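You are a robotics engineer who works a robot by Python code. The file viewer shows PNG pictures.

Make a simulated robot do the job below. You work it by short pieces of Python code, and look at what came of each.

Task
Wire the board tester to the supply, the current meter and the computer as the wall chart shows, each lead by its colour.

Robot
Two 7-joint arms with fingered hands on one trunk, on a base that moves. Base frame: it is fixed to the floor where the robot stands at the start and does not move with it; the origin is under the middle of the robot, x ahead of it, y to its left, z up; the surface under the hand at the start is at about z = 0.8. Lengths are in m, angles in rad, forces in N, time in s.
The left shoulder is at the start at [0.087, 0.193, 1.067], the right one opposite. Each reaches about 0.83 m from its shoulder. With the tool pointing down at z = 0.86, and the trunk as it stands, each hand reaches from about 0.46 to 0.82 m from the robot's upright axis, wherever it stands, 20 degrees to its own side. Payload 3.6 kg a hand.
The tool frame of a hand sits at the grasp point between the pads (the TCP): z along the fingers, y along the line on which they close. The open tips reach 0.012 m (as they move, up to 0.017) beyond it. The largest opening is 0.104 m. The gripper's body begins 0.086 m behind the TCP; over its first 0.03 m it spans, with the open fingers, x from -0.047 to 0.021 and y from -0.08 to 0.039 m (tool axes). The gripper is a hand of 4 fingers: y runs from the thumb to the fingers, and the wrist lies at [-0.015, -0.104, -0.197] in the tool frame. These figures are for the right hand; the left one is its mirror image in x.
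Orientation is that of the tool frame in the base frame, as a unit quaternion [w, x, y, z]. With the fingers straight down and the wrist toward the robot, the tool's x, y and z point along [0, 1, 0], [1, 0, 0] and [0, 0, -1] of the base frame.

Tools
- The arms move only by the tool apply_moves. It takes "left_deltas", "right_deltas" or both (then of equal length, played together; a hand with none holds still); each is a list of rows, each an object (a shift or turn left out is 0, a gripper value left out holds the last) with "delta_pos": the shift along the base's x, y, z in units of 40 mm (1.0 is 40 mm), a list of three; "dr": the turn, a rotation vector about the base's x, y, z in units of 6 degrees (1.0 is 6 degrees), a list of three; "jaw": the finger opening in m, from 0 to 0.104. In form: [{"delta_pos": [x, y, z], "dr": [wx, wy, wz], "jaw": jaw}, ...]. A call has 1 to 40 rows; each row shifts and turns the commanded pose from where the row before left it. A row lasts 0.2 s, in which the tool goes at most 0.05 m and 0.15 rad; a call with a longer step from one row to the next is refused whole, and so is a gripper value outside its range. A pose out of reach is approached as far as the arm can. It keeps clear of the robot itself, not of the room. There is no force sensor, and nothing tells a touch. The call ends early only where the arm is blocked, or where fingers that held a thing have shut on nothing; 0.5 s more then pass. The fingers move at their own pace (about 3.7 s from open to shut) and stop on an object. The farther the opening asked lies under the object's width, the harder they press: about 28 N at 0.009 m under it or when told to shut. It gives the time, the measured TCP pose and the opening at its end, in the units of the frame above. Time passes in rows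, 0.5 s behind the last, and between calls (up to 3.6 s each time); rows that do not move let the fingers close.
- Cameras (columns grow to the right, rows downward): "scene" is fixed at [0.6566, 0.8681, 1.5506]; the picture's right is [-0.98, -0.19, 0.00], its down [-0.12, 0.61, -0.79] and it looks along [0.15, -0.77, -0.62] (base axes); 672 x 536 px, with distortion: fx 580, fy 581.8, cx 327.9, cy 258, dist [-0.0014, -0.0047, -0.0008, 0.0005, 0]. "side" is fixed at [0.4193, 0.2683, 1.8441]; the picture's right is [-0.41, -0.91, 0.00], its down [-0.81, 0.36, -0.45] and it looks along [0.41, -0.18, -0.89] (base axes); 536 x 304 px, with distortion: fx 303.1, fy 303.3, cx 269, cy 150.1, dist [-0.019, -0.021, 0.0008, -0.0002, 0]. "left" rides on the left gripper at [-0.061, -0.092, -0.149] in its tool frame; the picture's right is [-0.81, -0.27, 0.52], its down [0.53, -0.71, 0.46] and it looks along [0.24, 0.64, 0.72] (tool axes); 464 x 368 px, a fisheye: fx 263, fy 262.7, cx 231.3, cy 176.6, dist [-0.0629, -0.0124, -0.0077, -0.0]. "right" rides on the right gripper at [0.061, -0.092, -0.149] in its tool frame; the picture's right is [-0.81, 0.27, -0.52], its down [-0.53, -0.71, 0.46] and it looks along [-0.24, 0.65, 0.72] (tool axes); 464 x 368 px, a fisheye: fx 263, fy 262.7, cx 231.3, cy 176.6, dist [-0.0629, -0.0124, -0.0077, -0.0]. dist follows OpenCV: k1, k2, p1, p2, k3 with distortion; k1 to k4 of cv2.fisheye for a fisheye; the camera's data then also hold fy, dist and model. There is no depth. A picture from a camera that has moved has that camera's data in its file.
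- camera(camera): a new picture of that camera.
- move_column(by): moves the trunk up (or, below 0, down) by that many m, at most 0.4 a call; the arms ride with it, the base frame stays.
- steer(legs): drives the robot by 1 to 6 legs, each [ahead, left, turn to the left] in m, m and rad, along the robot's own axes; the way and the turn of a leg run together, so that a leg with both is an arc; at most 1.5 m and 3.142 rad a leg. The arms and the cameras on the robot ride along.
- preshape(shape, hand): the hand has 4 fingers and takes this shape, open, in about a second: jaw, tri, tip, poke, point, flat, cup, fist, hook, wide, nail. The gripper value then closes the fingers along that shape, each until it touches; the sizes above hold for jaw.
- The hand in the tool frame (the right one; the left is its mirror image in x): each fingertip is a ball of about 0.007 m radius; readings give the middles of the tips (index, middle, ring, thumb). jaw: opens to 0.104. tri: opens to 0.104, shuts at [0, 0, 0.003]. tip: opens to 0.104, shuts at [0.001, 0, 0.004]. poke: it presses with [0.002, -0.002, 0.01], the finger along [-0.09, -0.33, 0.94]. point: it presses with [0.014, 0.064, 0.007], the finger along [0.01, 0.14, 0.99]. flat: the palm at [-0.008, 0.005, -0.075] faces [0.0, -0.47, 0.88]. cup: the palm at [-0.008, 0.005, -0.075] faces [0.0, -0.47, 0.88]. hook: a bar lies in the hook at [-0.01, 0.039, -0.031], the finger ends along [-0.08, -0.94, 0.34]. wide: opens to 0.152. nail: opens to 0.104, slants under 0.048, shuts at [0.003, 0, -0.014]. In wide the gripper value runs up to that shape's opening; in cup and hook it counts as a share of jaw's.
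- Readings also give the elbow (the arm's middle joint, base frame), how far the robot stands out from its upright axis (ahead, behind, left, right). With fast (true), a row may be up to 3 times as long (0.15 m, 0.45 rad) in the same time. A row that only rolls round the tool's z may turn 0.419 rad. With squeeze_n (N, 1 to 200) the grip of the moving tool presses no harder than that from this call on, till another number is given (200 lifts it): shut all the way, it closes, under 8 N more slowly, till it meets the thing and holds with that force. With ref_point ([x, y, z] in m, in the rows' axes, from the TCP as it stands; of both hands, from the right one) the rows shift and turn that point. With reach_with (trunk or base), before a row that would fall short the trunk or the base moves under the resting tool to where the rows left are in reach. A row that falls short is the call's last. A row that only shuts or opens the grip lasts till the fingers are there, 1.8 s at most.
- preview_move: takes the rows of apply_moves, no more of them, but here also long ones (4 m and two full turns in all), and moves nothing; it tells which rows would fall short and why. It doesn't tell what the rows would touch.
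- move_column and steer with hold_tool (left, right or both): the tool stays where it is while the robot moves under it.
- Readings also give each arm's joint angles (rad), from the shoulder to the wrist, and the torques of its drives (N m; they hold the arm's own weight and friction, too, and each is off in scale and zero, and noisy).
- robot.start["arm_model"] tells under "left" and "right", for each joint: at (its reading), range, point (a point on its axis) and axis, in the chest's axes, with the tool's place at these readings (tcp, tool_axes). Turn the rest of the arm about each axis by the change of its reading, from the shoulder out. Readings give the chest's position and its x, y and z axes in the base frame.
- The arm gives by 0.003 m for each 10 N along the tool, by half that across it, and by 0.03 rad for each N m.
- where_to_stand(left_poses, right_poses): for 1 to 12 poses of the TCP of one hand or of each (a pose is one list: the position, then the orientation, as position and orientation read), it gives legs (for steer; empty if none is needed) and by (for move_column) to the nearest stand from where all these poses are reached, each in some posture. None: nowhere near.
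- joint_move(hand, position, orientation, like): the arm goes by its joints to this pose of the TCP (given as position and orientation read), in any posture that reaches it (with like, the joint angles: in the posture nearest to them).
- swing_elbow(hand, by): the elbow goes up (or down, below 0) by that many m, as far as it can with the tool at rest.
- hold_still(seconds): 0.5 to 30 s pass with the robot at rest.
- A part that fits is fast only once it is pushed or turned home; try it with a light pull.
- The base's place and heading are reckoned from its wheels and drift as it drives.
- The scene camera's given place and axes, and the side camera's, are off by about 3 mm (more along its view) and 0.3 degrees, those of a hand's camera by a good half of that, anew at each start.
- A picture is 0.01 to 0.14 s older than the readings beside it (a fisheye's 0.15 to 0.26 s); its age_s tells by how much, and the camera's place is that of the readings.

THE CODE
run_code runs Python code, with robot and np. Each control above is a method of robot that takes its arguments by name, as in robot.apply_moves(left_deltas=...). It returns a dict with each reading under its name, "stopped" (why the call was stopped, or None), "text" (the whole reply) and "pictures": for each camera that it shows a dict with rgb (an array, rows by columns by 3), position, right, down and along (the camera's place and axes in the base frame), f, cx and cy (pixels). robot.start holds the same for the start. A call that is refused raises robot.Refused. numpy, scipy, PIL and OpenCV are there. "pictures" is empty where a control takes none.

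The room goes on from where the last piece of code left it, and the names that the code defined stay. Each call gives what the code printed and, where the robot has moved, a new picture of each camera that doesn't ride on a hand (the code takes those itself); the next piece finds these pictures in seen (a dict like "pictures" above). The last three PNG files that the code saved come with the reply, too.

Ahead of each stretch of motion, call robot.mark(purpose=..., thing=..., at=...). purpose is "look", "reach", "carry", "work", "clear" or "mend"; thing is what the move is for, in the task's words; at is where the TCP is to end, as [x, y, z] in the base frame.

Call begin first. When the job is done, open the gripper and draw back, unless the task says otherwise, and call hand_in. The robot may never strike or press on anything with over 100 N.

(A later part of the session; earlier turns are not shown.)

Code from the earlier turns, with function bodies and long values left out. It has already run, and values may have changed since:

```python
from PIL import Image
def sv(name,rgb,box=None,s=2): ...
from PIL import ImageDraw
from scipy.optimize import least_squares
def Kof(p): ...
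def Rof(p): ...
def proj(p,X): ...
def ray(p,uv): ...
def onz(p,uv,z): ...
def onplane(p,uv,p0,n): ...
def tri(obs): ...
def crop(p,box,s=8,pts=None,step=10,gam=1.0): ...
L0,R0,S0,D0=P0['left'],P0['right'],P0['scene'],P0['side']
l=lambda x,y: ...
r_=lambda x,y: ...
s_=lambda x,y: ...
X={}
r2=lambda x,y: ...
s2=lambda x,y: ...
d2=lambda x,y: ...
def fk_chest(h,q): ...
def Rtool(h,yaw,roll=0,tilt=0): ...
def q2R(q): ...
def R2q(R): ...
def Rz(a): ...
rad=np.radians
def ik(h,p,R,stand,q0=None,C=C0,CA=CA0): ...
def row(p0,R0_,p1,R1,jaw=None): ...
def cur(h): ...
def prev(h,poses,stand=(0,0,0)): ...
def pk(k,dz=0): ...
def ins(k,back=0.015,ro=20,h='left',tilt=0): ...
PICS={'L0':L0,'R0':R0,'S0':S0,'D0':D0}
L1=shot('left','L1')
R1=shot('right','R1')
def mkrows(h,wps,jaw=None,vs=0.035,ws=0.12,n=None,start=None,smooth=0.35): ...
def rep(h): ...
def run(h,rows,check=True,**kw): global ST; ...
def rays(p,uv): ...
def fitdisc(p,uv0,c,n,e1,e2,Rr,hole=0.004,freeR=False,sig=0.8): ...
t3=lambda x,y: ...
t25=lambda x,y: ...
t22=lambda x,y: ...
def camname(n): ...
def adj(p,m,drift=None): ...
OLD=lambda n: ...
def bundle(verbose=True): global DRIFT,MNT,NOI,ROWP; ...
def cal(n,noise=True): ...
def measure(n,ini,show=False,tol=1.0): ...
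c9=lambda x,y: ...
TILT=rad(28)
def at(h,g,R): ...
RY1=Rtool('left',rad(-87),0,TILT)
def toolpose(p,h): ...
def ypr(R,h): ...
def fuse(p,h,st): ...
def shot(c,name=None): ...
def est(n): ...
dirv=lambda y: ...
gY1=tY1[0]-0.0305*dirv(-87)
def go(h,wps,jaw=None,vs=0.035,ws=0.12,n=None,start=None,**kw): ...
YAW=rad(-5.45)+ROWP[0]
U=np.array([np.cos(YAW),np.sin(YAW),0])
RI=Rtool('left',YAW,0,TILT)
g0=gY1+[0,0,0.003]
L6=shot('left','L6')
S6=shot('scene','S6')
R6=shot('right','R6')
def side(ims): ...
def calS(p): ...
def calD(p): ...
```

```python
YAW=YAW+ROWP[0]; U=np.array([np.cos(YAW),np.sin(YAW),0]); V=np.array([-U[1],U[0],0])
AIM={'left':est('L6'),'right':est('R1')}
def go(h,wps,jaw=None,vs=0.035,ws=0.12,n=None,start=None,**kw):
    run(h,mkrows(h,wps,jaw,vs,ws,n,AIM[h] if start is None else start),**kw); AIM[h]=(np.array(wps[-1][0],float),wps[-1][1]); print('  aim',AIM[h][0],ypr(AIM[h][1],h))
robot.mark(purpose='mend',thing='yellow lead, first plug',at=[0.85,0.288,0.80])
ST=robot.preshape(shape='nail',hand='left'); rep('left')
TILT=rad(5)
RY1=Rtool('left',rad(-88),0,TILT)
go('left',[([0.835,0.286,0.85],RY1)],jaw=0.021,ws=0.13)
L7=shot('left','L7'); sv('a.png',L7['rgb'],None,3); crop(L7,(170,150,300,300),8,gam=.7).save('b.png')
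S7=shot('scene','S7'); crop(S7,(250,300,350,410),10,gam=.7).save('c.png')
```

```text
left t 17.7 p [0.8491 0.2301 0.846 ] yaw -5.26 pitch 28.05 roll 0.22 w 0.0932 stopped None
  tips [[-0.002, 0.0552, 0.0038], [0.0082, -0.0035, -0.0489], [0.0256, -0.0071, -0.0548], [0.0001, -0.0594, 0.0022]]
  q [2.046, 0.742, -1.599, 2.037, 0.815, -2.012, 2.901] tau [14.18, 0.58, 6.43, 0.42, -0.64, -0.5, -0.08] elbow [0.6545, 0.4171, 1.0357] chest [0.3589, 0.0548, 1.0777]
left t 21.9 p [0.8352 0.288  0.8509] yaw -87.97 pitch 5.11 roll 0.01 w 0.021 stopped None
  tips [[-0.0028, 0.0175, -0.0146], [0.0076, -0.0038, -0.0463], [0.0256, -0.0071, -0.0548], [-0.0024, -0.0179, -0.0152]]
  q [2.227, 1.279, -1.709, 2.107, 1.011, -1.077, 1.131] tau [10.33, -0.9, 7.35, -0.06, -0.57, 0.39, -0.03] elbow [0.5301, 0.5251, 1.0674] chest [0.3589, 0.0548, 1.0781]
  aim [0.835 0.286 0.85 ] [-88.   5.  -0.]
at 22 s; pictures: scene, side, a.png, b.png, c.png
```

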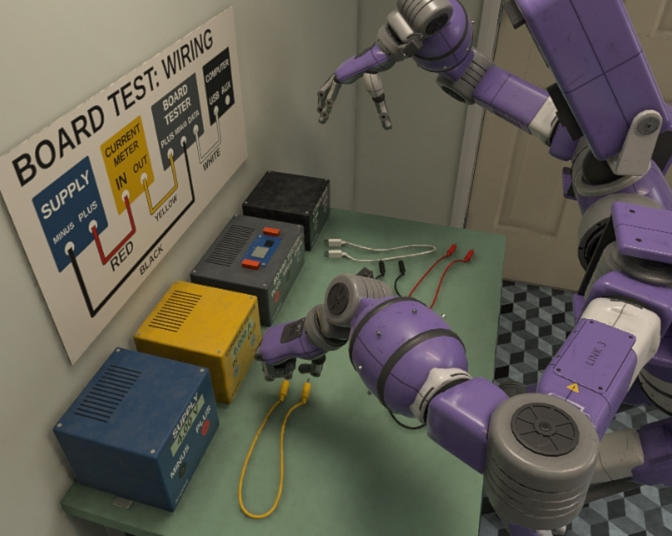

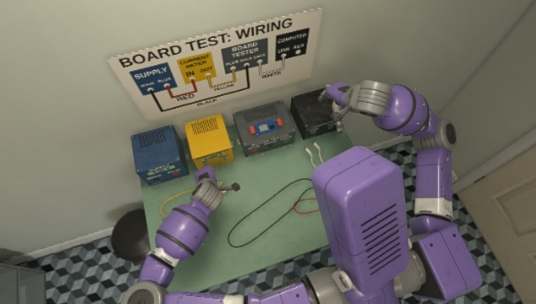

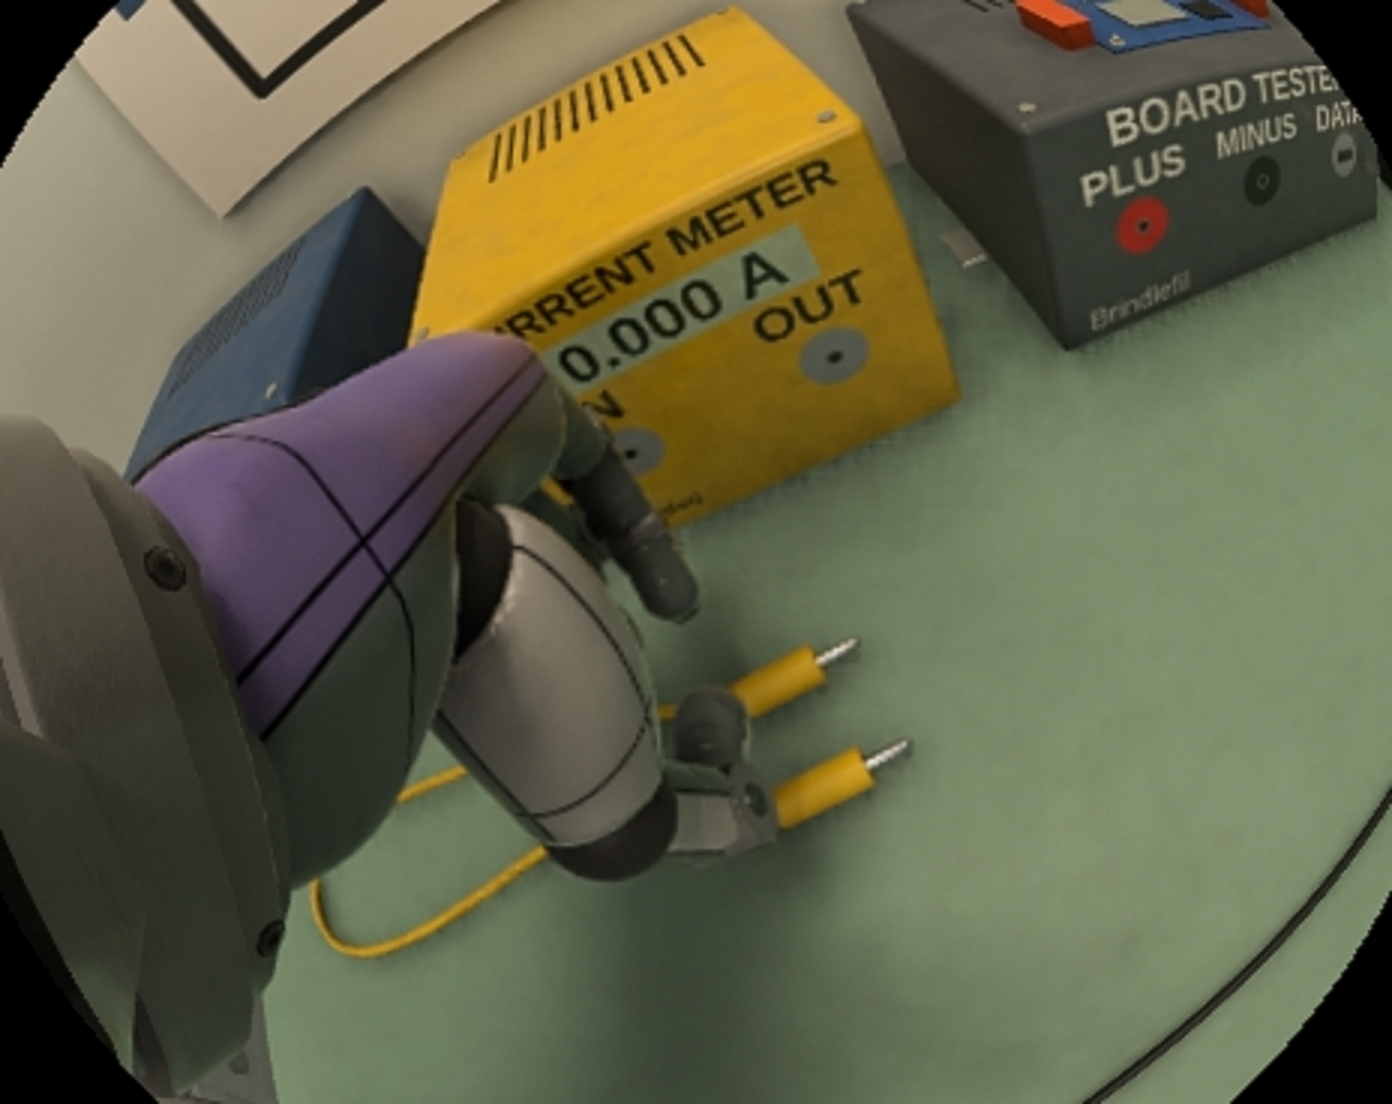

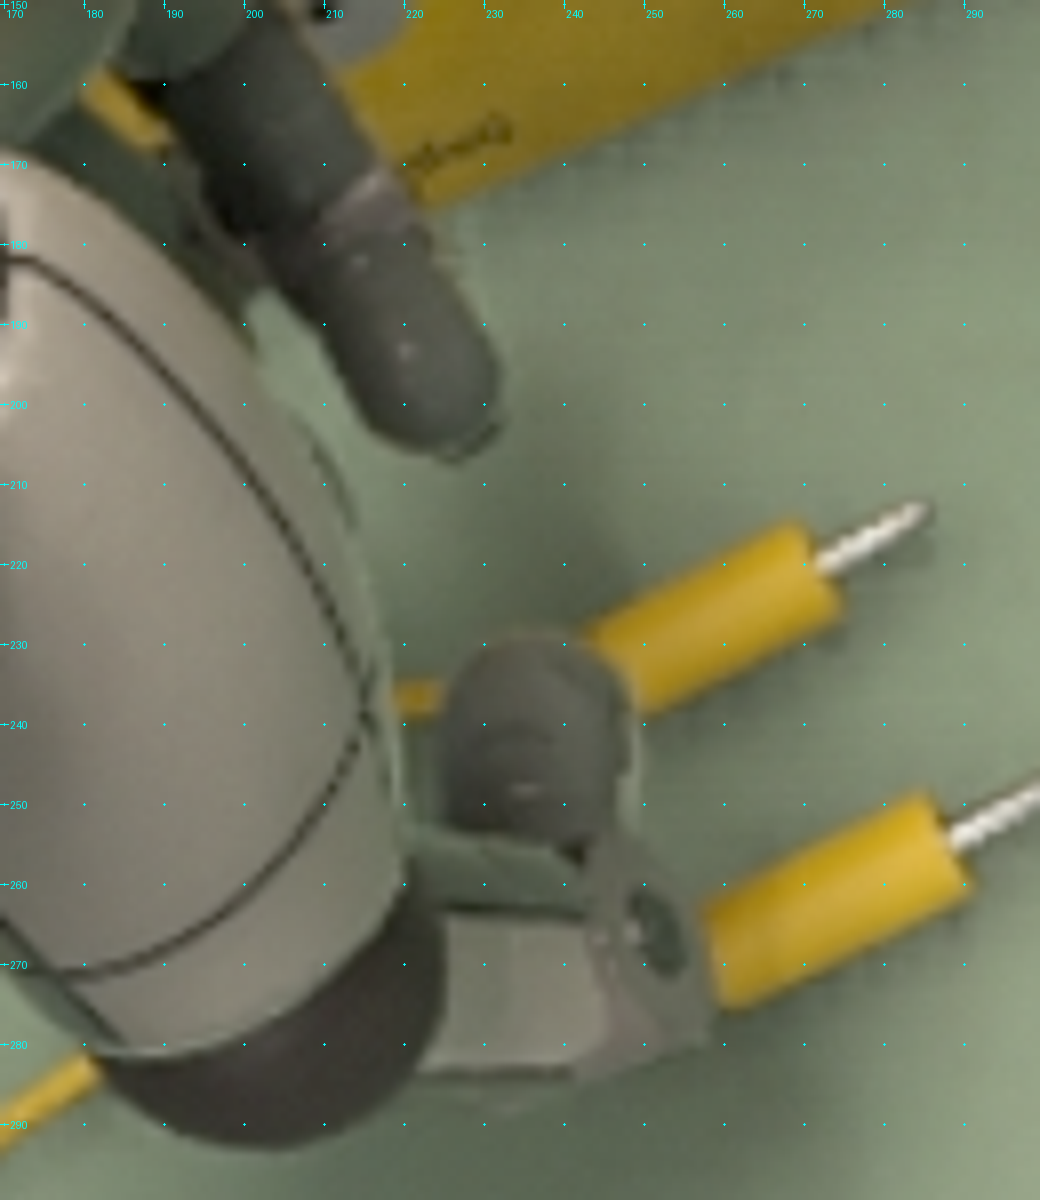

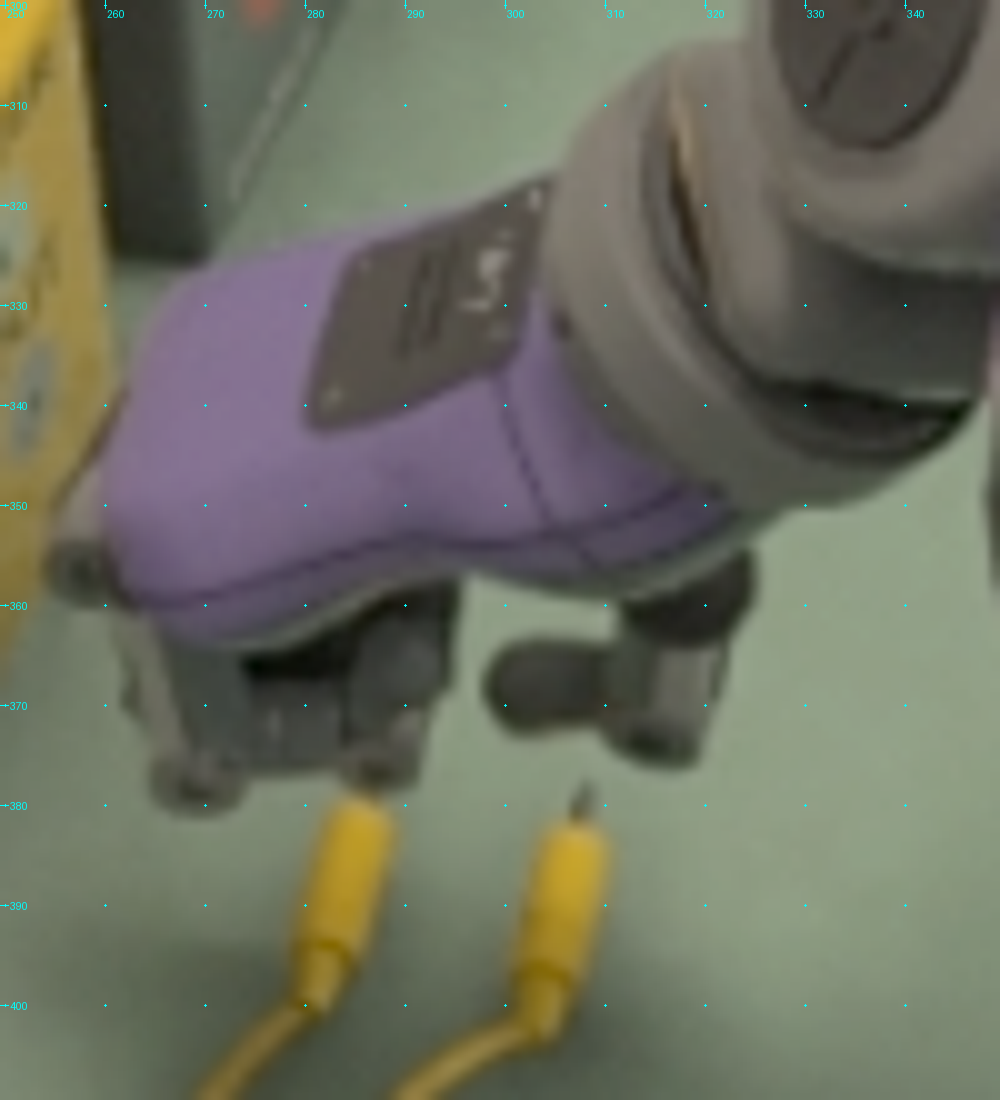

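```python
measure('L7',{'OUT':t3(834,355),'TP':t3(1143,225),'TM':t3(1262,180),'DATA':t3(1345,156),'t_scr1':t3(1026,107),'m_scr':t3(826,116),'s_scr':t3(271,389)})
bundle(False); print(NOI['L7']*1e3,MNT['left']*1e3); c7=cal('L7'); a,b=est('L7'); print(a,ypr(b,'left'))
def intool(c,a,b,uv,x): return b.T@(onplane(c,np.array(uv,float),a+b[:,0]*x,b[:,0])-a)
print('idx ball',intool(c7,a,b,(222.3,196.3),-0.003),'nail',intool(c7,a,b,(228.8,205.2),-0.003),'DIP',intool(c7,a,b,(213,180),-0.0045),'thumb IP',intool(c7,a,b,(251.3,266.5),-0.0115),'thumb ball',intool(c7,a,b,(236.5,240.5),-0.0025))
from scipy.spatial import ConvexHull
from scipy.ndimage import map_coordinates
PL=dict(pin=0.0145,L=0.0265,r=0.0052,rp=0.0019)
def circ(c,d,r,n=48):
    e=np.cross(d,[0.01,0.02,1.]); e/=np.linalg.norm(e); f=np.cross(d,e); t=np.linspace(0,2*np.pi,n,endpoint=False)
    return c+r*(np.outer(np.cos(t),e)+np.outer(np.sin(t),f))
def hull(c,pts):
    uv=proj(c,pts); return uv[ConvexHull(uv).vertices]
def plug_polys(c,tip,d):
    f=tip-PL['pin']*d; r=f-PL['L']*d; rp=PL['rp']
    return [hull(c,np.r_[circ(f,d,PL['r']),circ(r,d,PL['r'])]),hull(c,np.r_[circ(f,d,rp),circ(tip-rp*d,d,rp),circ(tip-.3*rp*d,d,.7*rp),tip[None]]),hull(c,np.r_[circ(r,d,.0037),circ(r-.01*d,d,.0024)])]
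def ov(p,box,s,polys,gam=.8,pts=None):
    box=tuple(int(round(b)) for b in box); im=crop(p,box,s,gam=gam,pts=pts); d=ImageDraw.Draw(im)
    for P_ in polys:
        q=[((u-box[0]+.5)*s,(v-box[1]+.5)*s) for u,v in P_]; d.line(q+q[:1],fill=(255,0,255),width=1)
    return im
def around(c,X_,w,h=None):
    u=proj(c,X_)[0]; h=h or w; return (u[0]-w,u[1]-h,u[0]+w,u[1]+h)
ZP=X['pY2'][2]; print(X['pY2'])
t1=onz(c7,np.array([285.8,212.5]),ZP); print(t1)
dY2=dirv(-86.5); dY1=dirv(-87)
side([ov(c7,(230,200,315,290),9,plug_polys(c7,t1,dY1)+plug_polys(c7,X['pY2'],dY2)),ov(cal('L4'),(220,250,310,300),9,plug_polys(cal('L4'),X['pY2'],dY2))]).save('a.png')
```

```text
[-0.3465 -0.8667 -0.1168  0.9618  0.08   -0.8255] [-1.1548  0.2574  1.622  -0.206   2.3967  0.7037]
[0.8359 0.2879 0.8518] [-87.99   5.13  -0.09]
idx ball [-0.003   0.0183 -0.013 ] nail [-0.003   0.0132 -0.007 ] DIP [-0.0045  0.0267 -0.023 ] thumb IP [-0.0115 -0.0433 -0.0272] thumb ball [-0.0025 -0.0177 -0.0131]
[0.817  0.2544 0.8056]
[0.8525 0.2565 0.8056]
at 22 s; pictures: a.png
```

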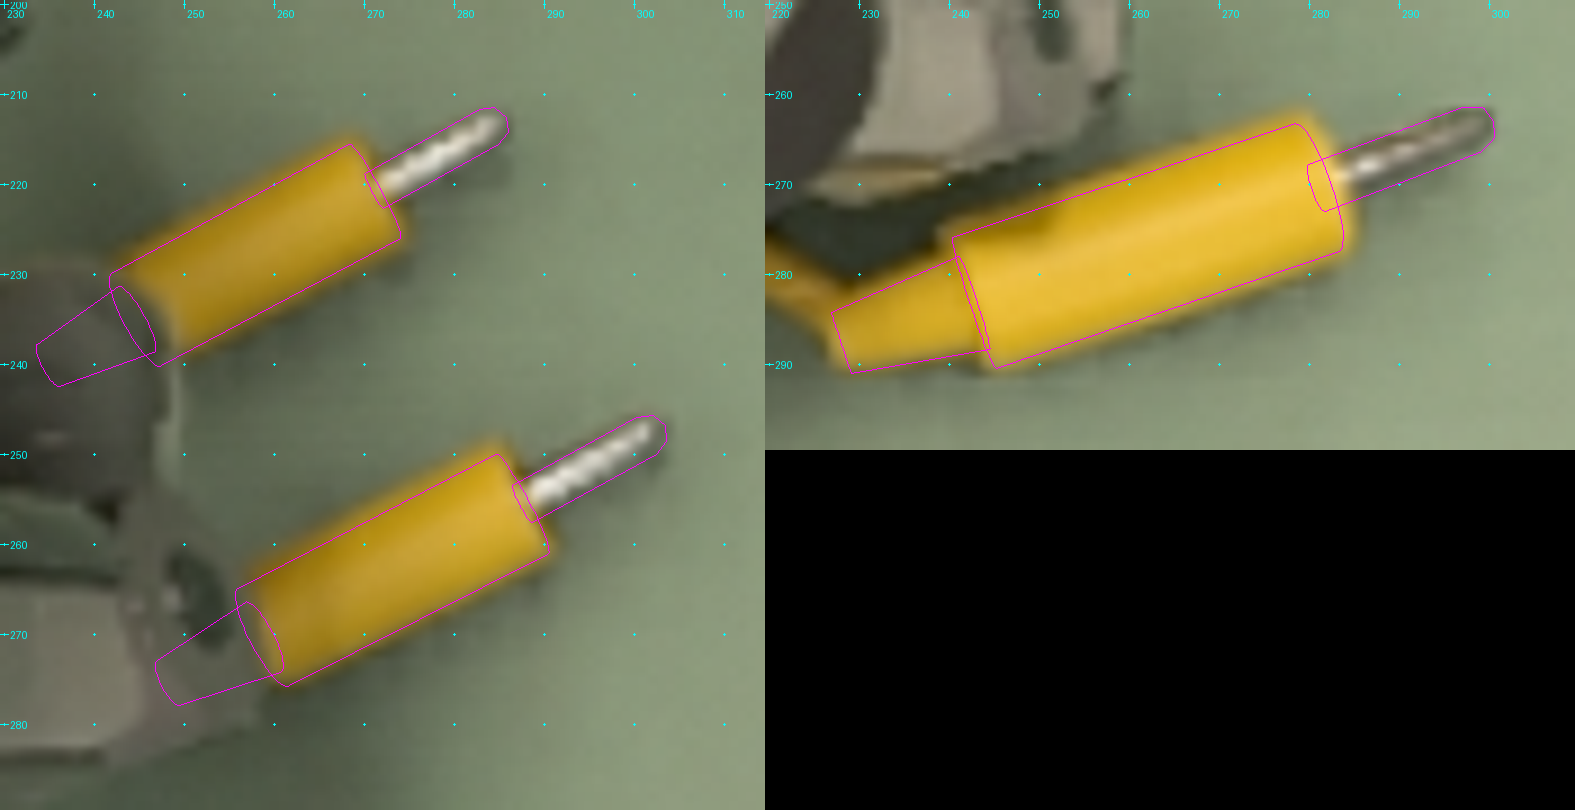

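```python
PL.update(pin=0.014,L=0.027,r=0.0055,rp=0.0019)
G={'left':np.array([-0.0027,0,-0.0142]),'right':np.array([0.0027,0,-0.0142])}
RY2=Rtool('left',rad(-86),0,TILT)
g=X['pY2']-0.0325*dirv(-86)-0.0015*RY2[:,1]; g[2]=0.804
AIM['left']=((est('L7')[0]+cur('left')[0])/2,est('L7')[1])
robot.mark(purpose='reach',thing='yellow lead, first plug',at=at('left',g,RY2)[0].tolist())
go('left',[at('left',g+[0,0,0.025],RY2),at('left',g,RY2)],vs=0.012)
L8=shot('left','L8')
run('left',[{'jaw':0.0}],check=False,squeeze_n=5)
L9=shot('left','L9')
side([crop(L8,(195,160,290,270),8,gam=.7),crop(L9,(195,160,290,270),8,gam=.7)]).save('a.png')
```

```text
left t 23.8 p [0.8127 0.2867 0.7986] yaw -86.17 pitch 5.08 roll -1.45 w 0.0215 stopped None
  tips [[-0.0034, 0.016, -0.0143], [0.0076, -0.0038, -0.0463], [0.0256, -0.0071, -0.0548], [-0.0024, -0.0179, -0.0152]]
  q [2.15, 1.302, -1.82, 2.183, 0.773, -1.011, 1.328] tau [2.92, 0.69, 1.12, -0.2, 0.65, -0.55, -0.13] elbow [0.5251, 0.5289, 1.0563] chest [0.3566, 0.0543, 1.0781]
  aim [0.8131 0.2881 0.7896] [-86.   5.  -0.]
left t 25.1 p [0.8135 0.2871 0.791 ] yaw -85.95 pitch 4.87 roll -0.15 w 0.0107 stopped None
  tips [[-0.0034, 0.0113, -0.0149], [0.0086, -0.0043, -0.0505], [0.0254, -0.0073, -0.0595], [-0.0016, -0.013, -0.0164]]
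  q [2.145, 1.295, -1.827, 2.169, 0.787, -1.009, 1.321] tau [8.36, 0.36, 5.45, 0.8, 0.0, -0.1, -0.16] elbow [0.5269, 0.5297, 1.057] chest [0.3587, 0.0551, 1.0781]
at 25 s; pictures: scene, side, a.png
```

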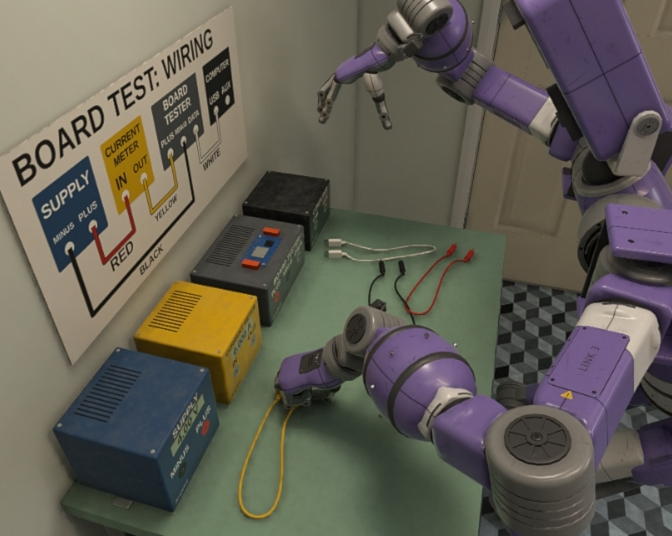

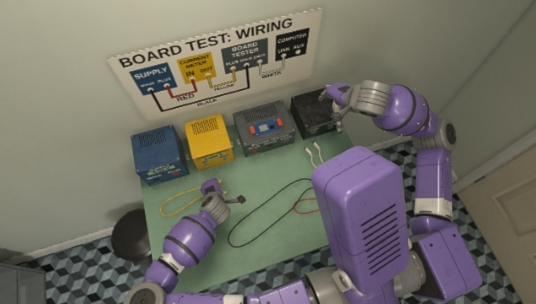

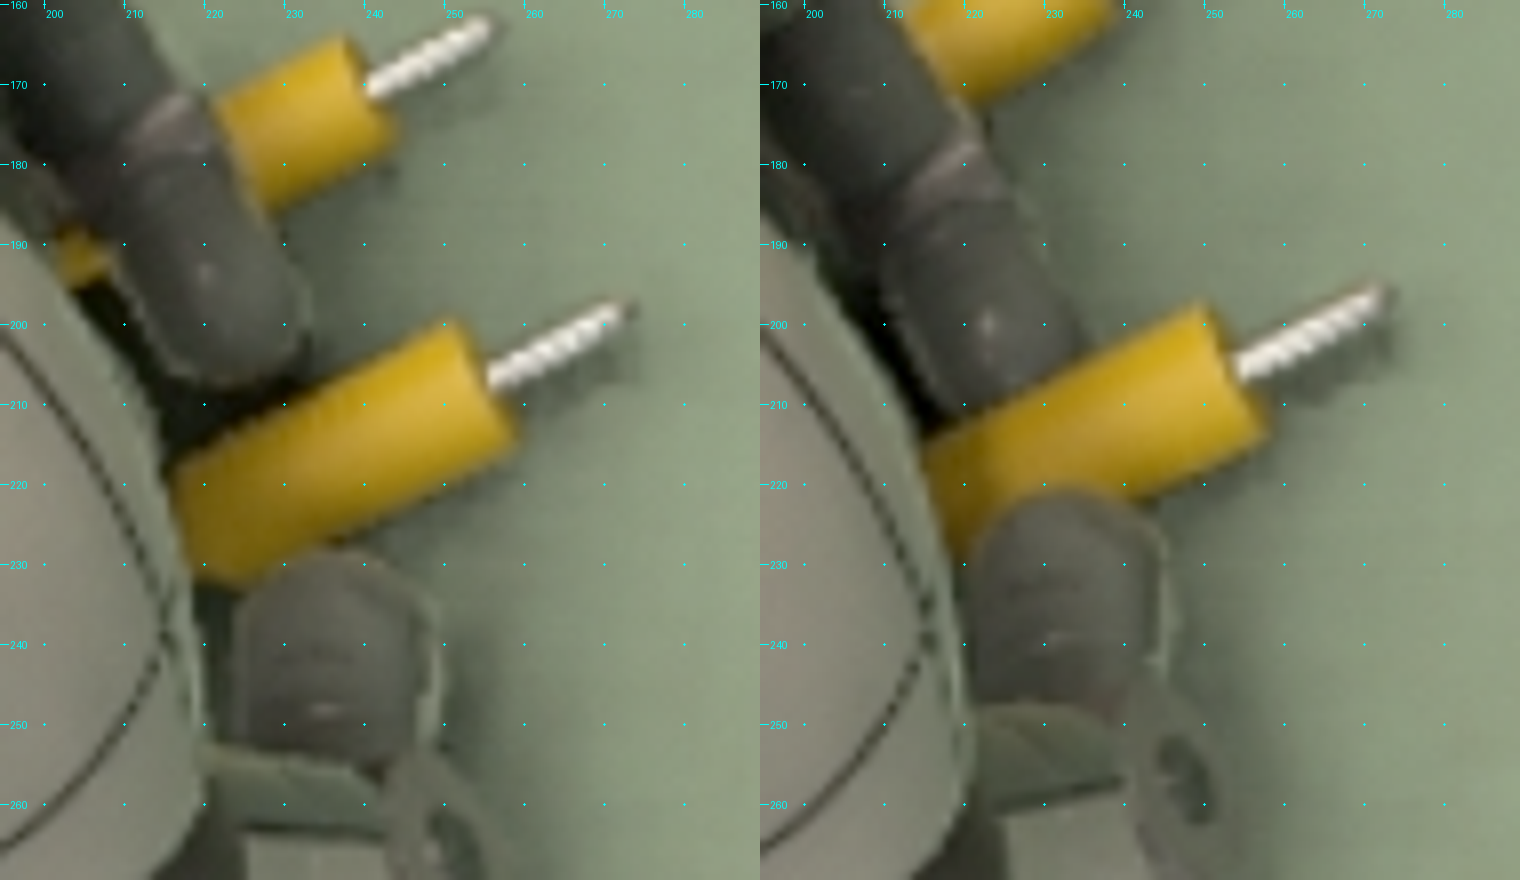

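```python
RI=Rtool('left',YAW,rad(8),TILT)
robot.mark(purpose='carry',thing='yellow lead, first plug to board tester PLUS',at=at('left',X['TP']-0.035*U,RI)[0].tolist())
go('left',[at('left',g+[0,0,0.016],RY2)],n=2,squeeze_n=14)
L10=shot('left','L10')
if ST['left_grip_width']>0.007:
    go('left',[at('left',g+[0,-0.02,0.042],Rtool('left',rad(-78),0,TILT)),at('left',X['TP']-0.08*U,RI)],vs=0.018,ws=0.12)
L11=shot('left','L11'); S11=shot('scene','S11'); R11=shot('right','R11')
sv('a.png',L11['rgb'],None,3)
side([crop(L10,(195,160,290,270),8,gam=.7),crop(L11,(195,160,290,270),8,gam=.7)]).save('b.png')
side([crop(S11,around(calS(S11),X['TP']-0.04*U,32),12,gam=.7),crop(R11,around(R11,X['TP']-0.04*U,32),12,gam=.7)]).save('c.png')
```

```text
left t 26.6 p [0.8127 0.2872 0.8068] yaw -86.19 pitch 4.86 roll -0.00 w 0.0072 stopped None
  tips [[-0.0054, 0.0096, -0.0135], [0.0076, -0.0034, -0.0584], [0.025, -0.0036, -0.0666], [-0.0016, -0.0112, -0.0161]]
  q [2.171, 1.304, -1.801, 2.182, 0.84, -1.04, 1.29] tau [10.27, 0.66, 6.82, 0.7, -0.45, 0.14, -0.11] elbow [0.5238, 0.5288, 1.0607] chest [0.3588, 0.0552, 1.0781]
  aim [0.8131 0.2881 0.8056] [-86.   5.  -0.]
left t 29.9 p [0.8265 0.1166 0.8299] yaw -4.82 pitch 5.16 roll 7.94 w 0.0062 stopped None
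  tips [[-0.0033, 0.0089, -0.0137], [0.0076, -0.0034, -0.0584], [0.025, -0.0036, -0.0666], [-0.0038, -0.0109, -0.0155]]
  q [2.295, 0.386, -1.827, 1.674, 1.436, -1.81, 2.852] tau [16.07, 0.02, 6.93, -1.08, -0.31, -0.62, -0.1] elbow [0.6957, 0.3103, 1.0981] chest [0.3577, 0.0544, 1.0782]
  aim [0.827  0.1173 0.8294] [-4.59  4.95  8.03]
at 30 s; pictures: scene, side, a.png, b.png, c.png
```

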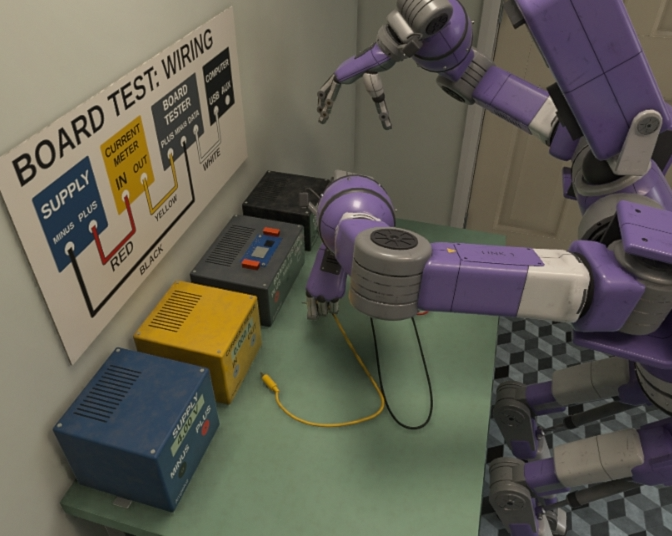

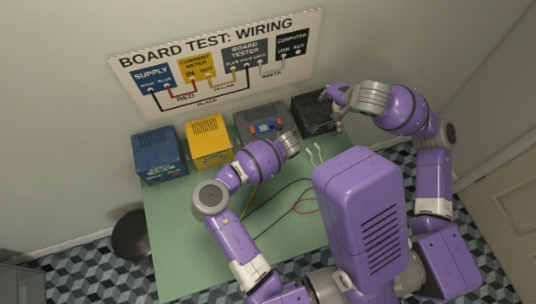

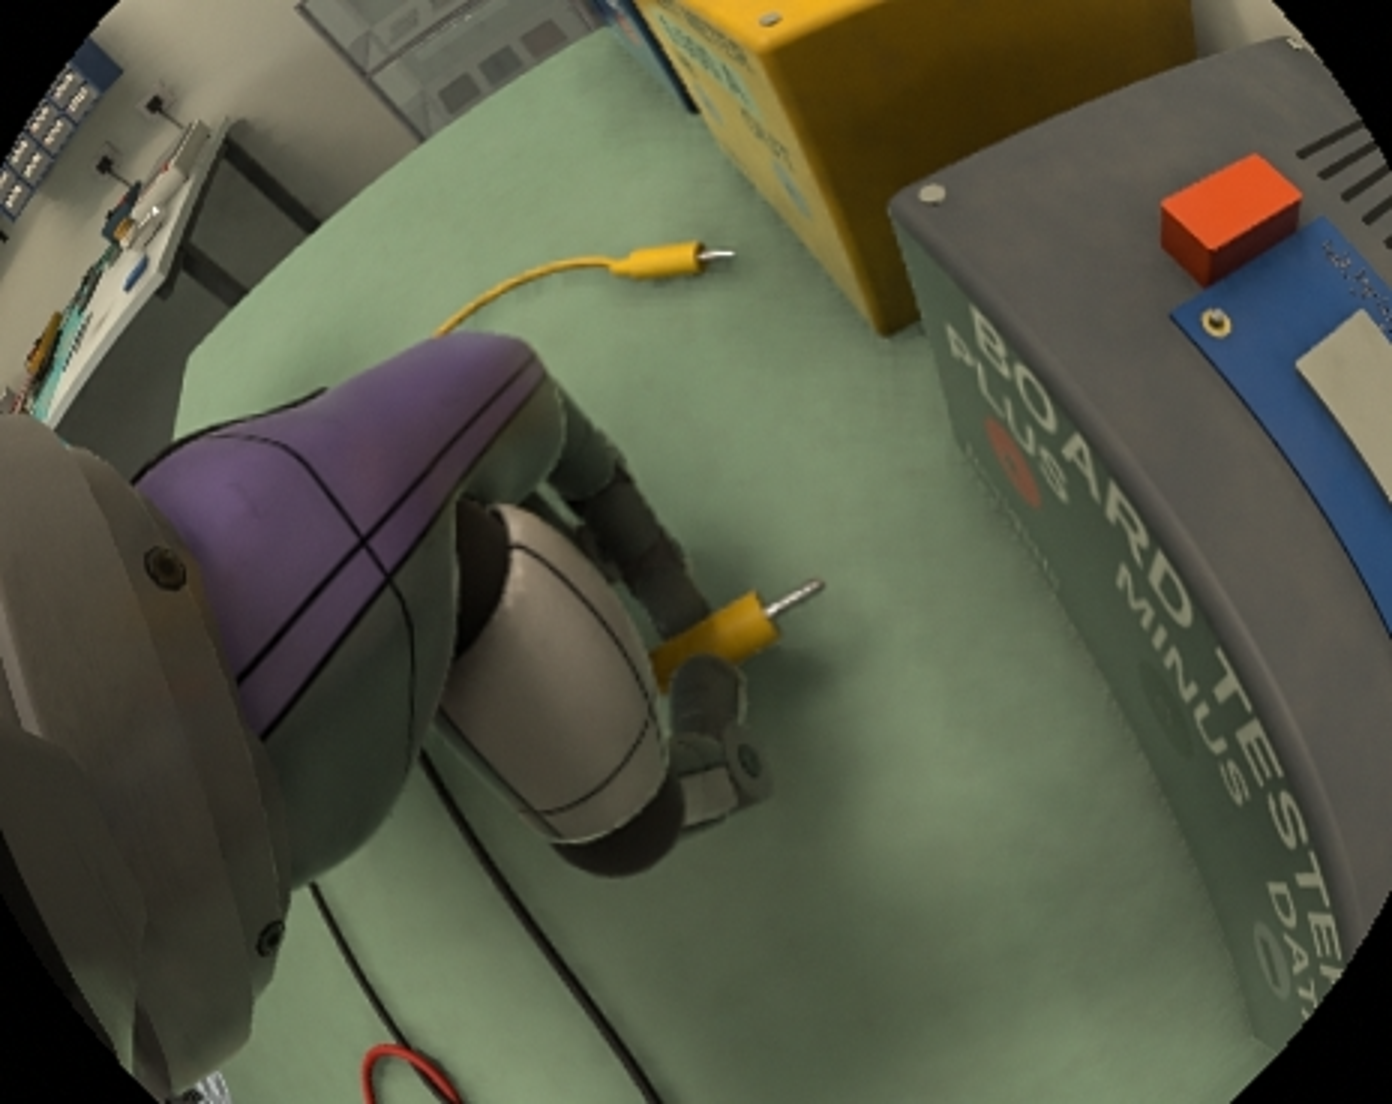

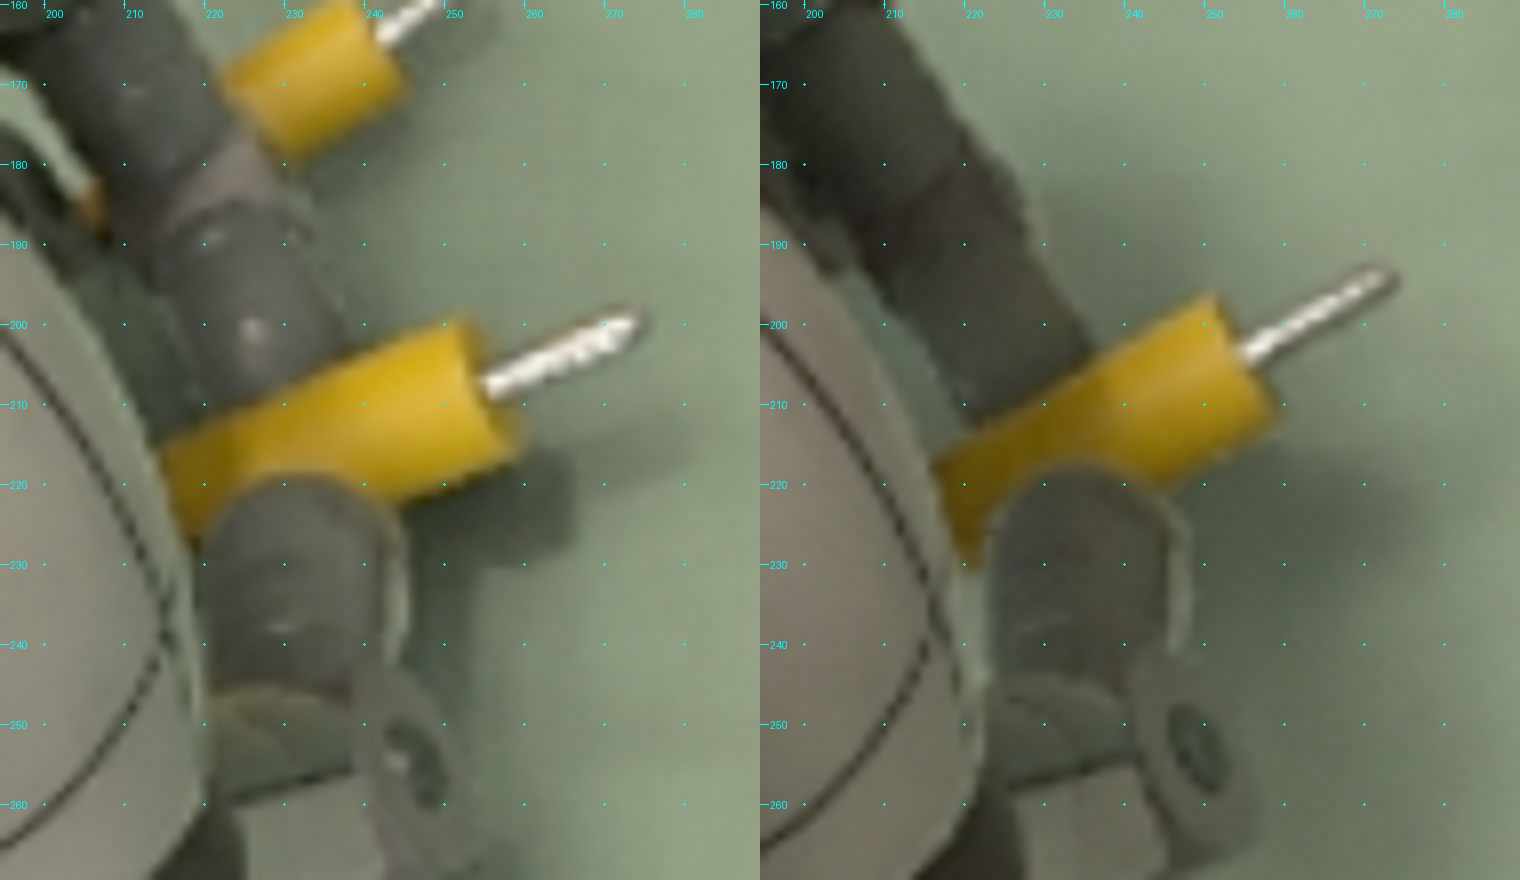

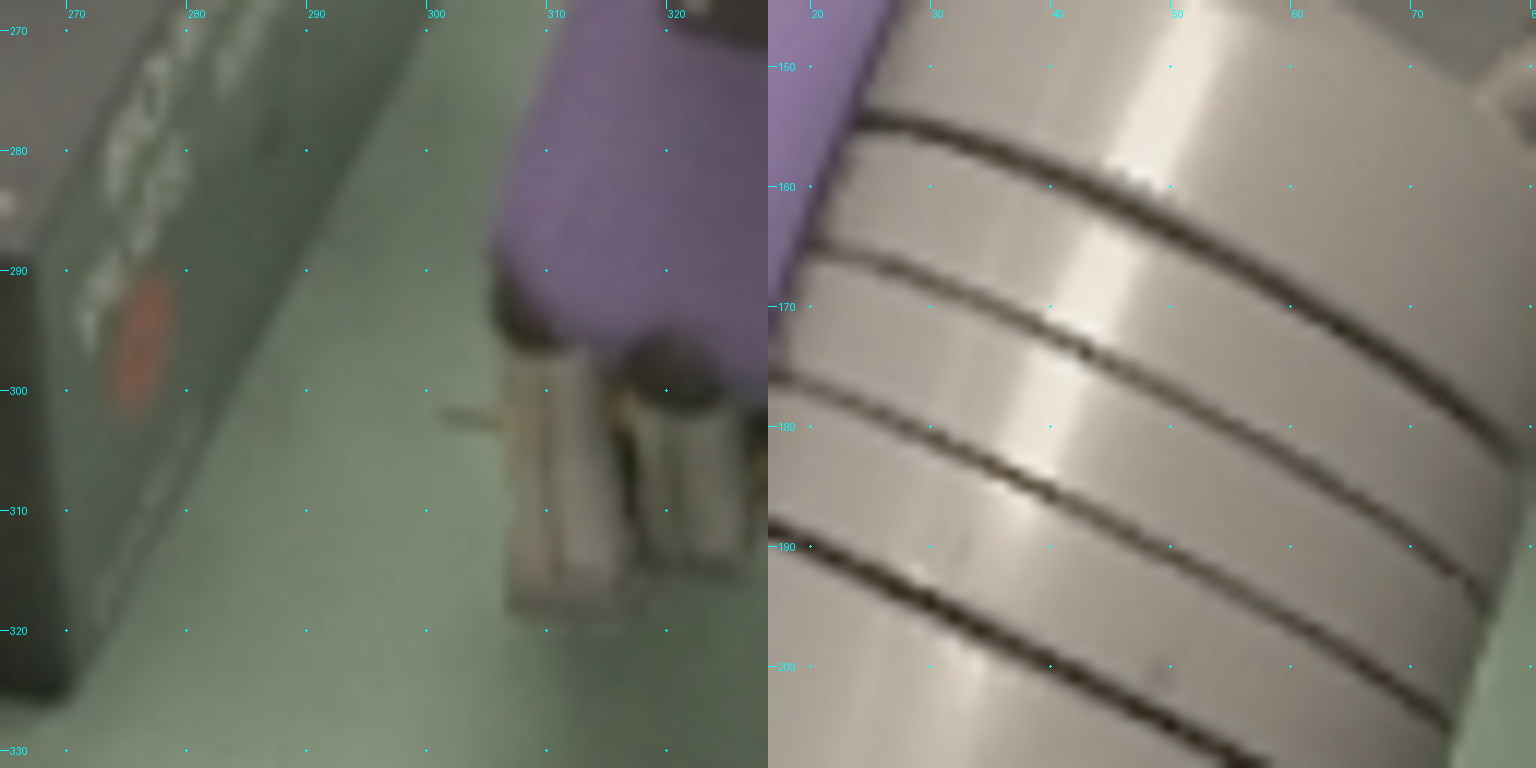

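```python
def prof(p,uv,nrm,w,st=0.25):
    t=np.arange(-w,w+1e-9,st); q=uv+np.outer(t,nrm); img=np.asarray(p['rgb'],float)
    return t,np.stack([map_coordinates(img[...,c],[q[:,1],q[:,0]],order=1) for c in range(3)],1)
def edge(p,uv,nrm,w=2.5):
    for i in range(2):
        t,c=prof(p,uv,nrm,w); a=c[:3].mean(0); b=c[-3:].mean(0); al=np.clip((c-b)@(a-b)/((a-b)@(a-b)),0,1)
        uv=uv+nrm*(-w+np.trapezoid(al,t))
    return uv
def sidepts(c,tip,d,s,r):
    P_=tip-s*d; v=P_-c['position']; e=np.cross(d,v); e/=np.linalg.norm(e)
    a,b,m=proj(c,[P_+r*e,P_-r*e,P_]); n=(a-b)/np.linalg.norm(a-b); return a,b,m,n
def plug_obs(c,tip,d,ss=(0.0165,0.018,0.0195,0.021,0.0225),far=(0.025,0.028,0.031,0.034,0.037)):
    """points on the body's two edges, and pin mid points"""
    E=[];Pm=[]
    for s in ss+far:
        a,b,m,n=sidepts(c,tip,d,s,PL['r'])
        if a[1]>b[1]: a,b,n=b,a,-n
        E.append((s,edge(c,a,n)))
        if s in ss: E.append((s,edge(c,b,-n)))
    for s in (0.003,0.005,0.007,0.009,0.011):
        a,b,m,n=sidepts(c,tip,d,s,PL['rp'])
        for i in range(2):
            t,col=prof(c,m,n,6); bg=np.array([np.interp(t,[-5.6,5.6],[col[:4,j].mean(),col[-4:,j].mean()]) for j in range(3)]).T
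            gr=lambda x:x[:,1]-(x[:,0]*.75+x[:,2]*.25); al=np.clip(1-gr(col)/gr(bg),0,None)**2; m=m+n*(al@t)/al.sum()
        Pm.append((s,m))
    return E,Pm
def linedist(c,uv,tip,d):
    v=ray(c,uv); n=np.cross(d,v); return (tip-c['position'])@n/np.linalg.norm(n)
def fit_plug(n,tipuv,others=(),pinch=None,d0=None,usepin=True,sp=0.0012,**kw):
    c=cal(n); h=camname(n); a,b=est(n); ft=np.array(PICS[n]['st'][h+'_fingertips'])
    gp=a+b@((ft[0]+ft[3])/2+GOFF[h] if pinch is None else pinch)
    d=U.copy() if d0 is None else d0; v=ray(c,tipuv); tip=c['position']+v*((gp+0.032*d-c['position'])@v); d=(tip-gp)/np.linalg.norm(tip-gp)
    for it in range(3):
        E,Pm=plug_obs(c,tip,d,**kw)
        def un(x): return x[:3]*1e-3,np.array([np.cos(x[3])*np.cos(x[4]),np.sin(x[3])*np.cos(x[4]),np.sin(x[4])])
        def f(x):
            t,d=un(x); r=[(abs(linedist(c,uv,t,d))-x[5]*1e-3)/(0.0002 if s<.024 else .0004) for s,uv in E]
            if usepin: r+=[linedist(c,uv,t,d)/0.0003 for s,uv in Pm]
            r+=list((proj(c,t)[0]-tipuv)/0.5)+list(np.cross(gp-t,d)/sp)+[(x[5]-5.5)/.2]
            for cc,uv,kind in others: r+=list((proj(cc,t)[0]-uv)/0.6) if kind=='tip' else [linedist(cc,uv,t,d)/0.0005]
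            return np.array(r)
        so=least_squares(f,np.r_[tip*1e3,np.arctan2(d[1],d[0]),np.arcsin(d[2]),5.5],loss='soft_l1'); tip,d=un(so.x)
    print('plug yaw-YAW %.2f pitch %.2f r %.2f'%(np.degrees(so.x[3]-YAW),np.degrees(so.x[4]),so.x[5]),'tip in tool',b.T@(tip-a),'axis-pinch in tool',b.T@(tip+d*((gp-tip)@d)-gp),'len %.4f'%((tip-gp)@d)); print('  res',so.fun.round(1))
    return tip,d,[uv for s,uv in E+Pm]
GOFF={'left':np.zeros(3),'right':np.zeros(3)}
uvz=lambda x:np.array([x@U,x@V,x[2]])
def pin_scene(c,tip,d,ss=(0.003,0.005,0.007),w=3):
    out=[]
    for s in ss:
        a,b,m,n=sidepts(c,tip,d,s,PL['rp'])
        for i in range(3):
            t,col=prof(c,m,n,w); bg=np.array([np.interp(t,[-w+.25,w-.25],[col[:3,j].mean(),col[-3:,j].mean()]) for j in range(3)]).T
            al=np.linalg.norm(col-bg,axis=1)**2; m=m+n*(al@t)/al.sum()
        out.append((c,m,'axis'))
    return out
measure('L11',{'TP':t3(1013,462),'DATA':t3(1272,962),'TM':t3(1166,712),'t_scr1':t3(932,194),'m_scr':t3(769,20),'b1':t3(1217,323)},True,tol=1.5)
bundle(); print(est('L11')[0])
tip,d,pts=fit_plug('L11',np.array([274.3,193.7])); print(uvz(tip-X['TP']))
cs=calS(S11); o=pin_scene(cs,tip,d)
tip,d,pts=fit_plug('L11',np.array([274.3,193.7]),o); print(uvz(tip-X['TP']))
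side([ov(cal('L11'),(210,180,285,240),11,plug_polys(cal('L11'),tip,d),pts=pts),ov(cs,around(cs,tip,14),22,plug_polys(cs,tip,d),pts=[x[1] for x in o])]).save('a.png')
```

```text
L11 TP [-0.26  0.03] 0.028
L11 DATA [0.23 0.94] 0.028
L11 TM [1.43 0.71] 0.031
L11 t_scr1 [ 0.09 -0.31] 0.033
L11 m_scr [0.43 0.15] 0.055
L11 b1 [-0.12  0.07] 0.105
left [-0.92  0.35  2.18  0.69  2.11 -0.18] [0.48 0.58 0.71 1.12 1.29 1.42]
right [-0.3  -1.17 -1.51  1.86  0.64  0.17] [0.99 0.95 1.02 1.86 1.83 1.54]
scene [ 0.56 -1.92  4.16 -0.21 -1.6   2.93] [2.11 1.92 1.91 2.03 2.37 2.57]
side [-0.32  0.41  2.21 -3.22  0.92 -1.66] [2.72 2.71 2.41 2.72 2.72 2.85]
drift [ 5.453  -1.0463  0.9703] row [0.3909 6.6914 1.8224]
L0 [ 0.21  0.18 -0.   -0.74  0.71  0.18] rms 0.08 {}
R0 [ 0.   -0.29  0.04  0.63  0.36  0.47] rms 0.14 {'m_scr': [0.07, 0.55]}
S0 [ 0.02 -0.05  0.06 -0.01 -0.06  0.12] rms 0.11 {}
D0 [-0.01  0.01  0.03 -0.13  0.04 -0.07] rms 0.17 {}
L1 [-0.34  0.28 -0.95 -0.18  0.76 -0.54] rms 0.1 {}
R1 [-0.04  0.16 -0.14 -0.34 -0.25 -0.45] rms 0.13 {}
L2 [ 0.18 -0.04  0.41 -0.08 -0.27  0.12] rms 0.14 {}
L3 [-0.01  0.35 -0.07 -0.73 -0.43  1.04] rms 0.09 {}
L4 [-0.04 -0.47 -0.1   0.99  0.08 -0.19] rms 0.13 {}
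L6 [ 0.23  0.4   0.23 -0.14  0.06  0.41] rms 0.17 {'m_scr2': [-0.01, 0.6]}
L7 [-0.44 -1.04 -0.23  1.32  0.13 -0.86] rms 0.12 {}
L11 [ 0.12  0.37  0.84 -0.33 -0.71 -0.18] rms 0.13 {}
SM [0.942  0.4727 0.844 ] u 0.8944 v 0.5576 [0.66 0.62 0.93]
SP [0.9358 0.4027 0.8438] u 0.8947 v 0.4873 [0.52 0.47 0.91]
IN [0.9256 0.2936 0.8437] u 0.8946 v 0.3777 [0.41 0.36 0.89]
OUT [0.9191 0.224  0.8438] u 0.8945 v 0.3078 [0.38 0.34 0.88]
TP [0.9086 0.1119 0.8439] u 0.8945 v 0.1952 [0.41 0.4  0.89]
TM [0.903  0.0501 0.8436] u 0.8945 v 0.1332 [0.47 0.47 0.9 ]
DATA [ 0.8973 -0.0117  0.8441] u 0.8946 v 0.0711 [0.54 0.56 0.9 ]
USB [ 0.8872 -0.1237  0.8439] u 0.8948 v -0.0413 [0.75 0.79 0.93]
AUX [ 0.8807 -0.1938  0.8438] u 0.8949 v -0.1118 [0.85 0.98 0.94]
[0.8261 0.1169 0.8291]
plug yaw-YAW -2.13 pitch 7.17 r 5.41 tip in tool [-0.037  -0.0032 -0.0152] axis-pinch in tool [ 0.     -0.0006  0.0004] len 0.0335
  res [ 0.  -0.7  0.4 -0.5  0.2  0.7 -0.3  0.  -0.1  0.   0.3  0.  -0.2 -0.3 -0.4 -0.6  0.   0.1 -0.2  0.4 -0.5 -1.3  0.1  0.3 -0.5 -0.4]
[-0.0472 -0.0034  0.0039]
plug yaw-YAW 0.47 pitch 1.93 r 5.44 tip in tool [-0.0365 -0.0015 -0.0126] axis-pinch in tool [ 0.     -0.0008  0.0002] len 0.0331
  res [ 0.1 -0.6  0.5 -0.5  0.2  0.7 -0.1  0.  -0.1 -0.   0.3 -0.  -0.2 -0.2 -0.6 -0.5  0.1  0.2 -0.2  0.4 -0.5 -1.4  0.   0.  -0.6 -0.3 -1.  -0.1  1.7]
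[-0.0474 -0.0021  0.0011]
at 30 s; pictures: a.png
```

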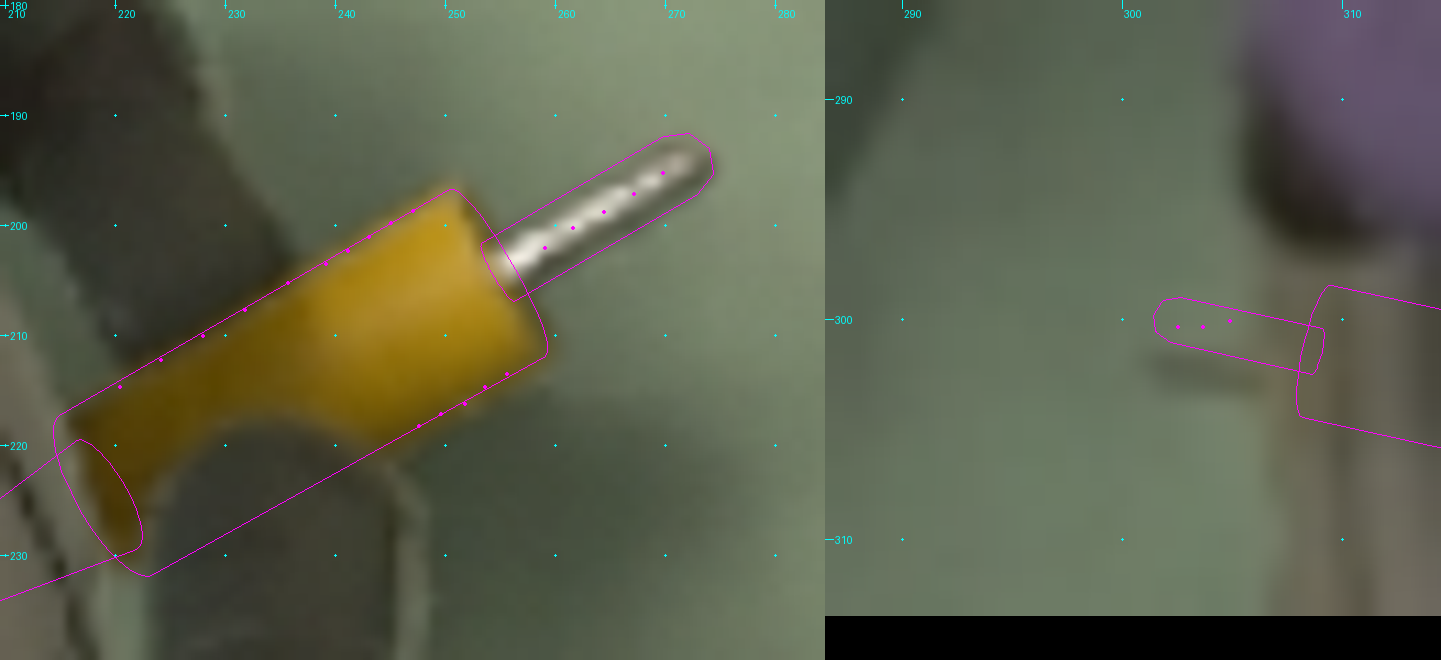

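```python
def enh(p,box,s,polys=(),ref=None,k=5):
    box=tuple(int(round(b)) for b in box); a=np.asarray(p['rgb'],float)
    if ref is None: m=np.median(a[box[1]:box[3],box[0]:box[2]].reshape(-1,3),0); o=128+k*(a-m)
    else:
        b=np.asarray(ref['rgb'],float); dd=a-b*np.median((a/np.maximum(b,1))[box[1]:box[3],box[0]:box[2]].reshape(-1,3),0); o=128+k*dd
    return ov({'rgb':np.clip(o,0,255)},box,s,polys,gam=1)
ims=[shot('scene')['rgb'].astype(float) for i in range(4)]
print([np.abs(i-S11['rgb']).mean() for i in ims])
Sm=dict(S11); Sm['rgb']=np.mean(ims+[S11['rgb']],0)
print(Sm['rgb'][296:308,299:308].mean(2).round(0))
D11=shot('side')
side([enh(Sm,(292,292,312,312),30),crop(D11,around(calD(D11),X['TP']-0.04*U,25),12)]).save('a.png')
```

```text
[np.float64(0.8000631144870883), np.float64(0.7983408848614072), np.float64(0.7999150453091685), np.float64(0.7999742729803364)]
[[81. 82. 82. 84. 85. 86. 86. 69. 38.]
 [82. 83. 84. 84. 85. 87. 88. 79. 63.]
 [83. 84. 85. 85. 86. 87. 89. 82. 73.]
 [84. 85. 86. 88. 90. 91. 91. 81. 71.]
 [84. 86. 86. 88. 90. 92. 92. 81. 70.]
 [85. 87. 84. 86. 90. 89. 89. 81. 73.]
 [86. 86. 79. 70. 70. 71. 77. 79. 79.]
 [86. 86. 84. 76. 74. 72. 72. 71. 80.]
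 [87. 88. 88. 89. 91. 95. 95. 87. 83.]
 [88. 89. 90. 90. 93. 96. 97. 95. 82.]
 [89. 90. 91. 90. 93. 95. 96. 95. 80.]
 [90. 91. 93. 92. 93. 95. 96. 95. 81.]]
at 30 s; pictures: a.png
```

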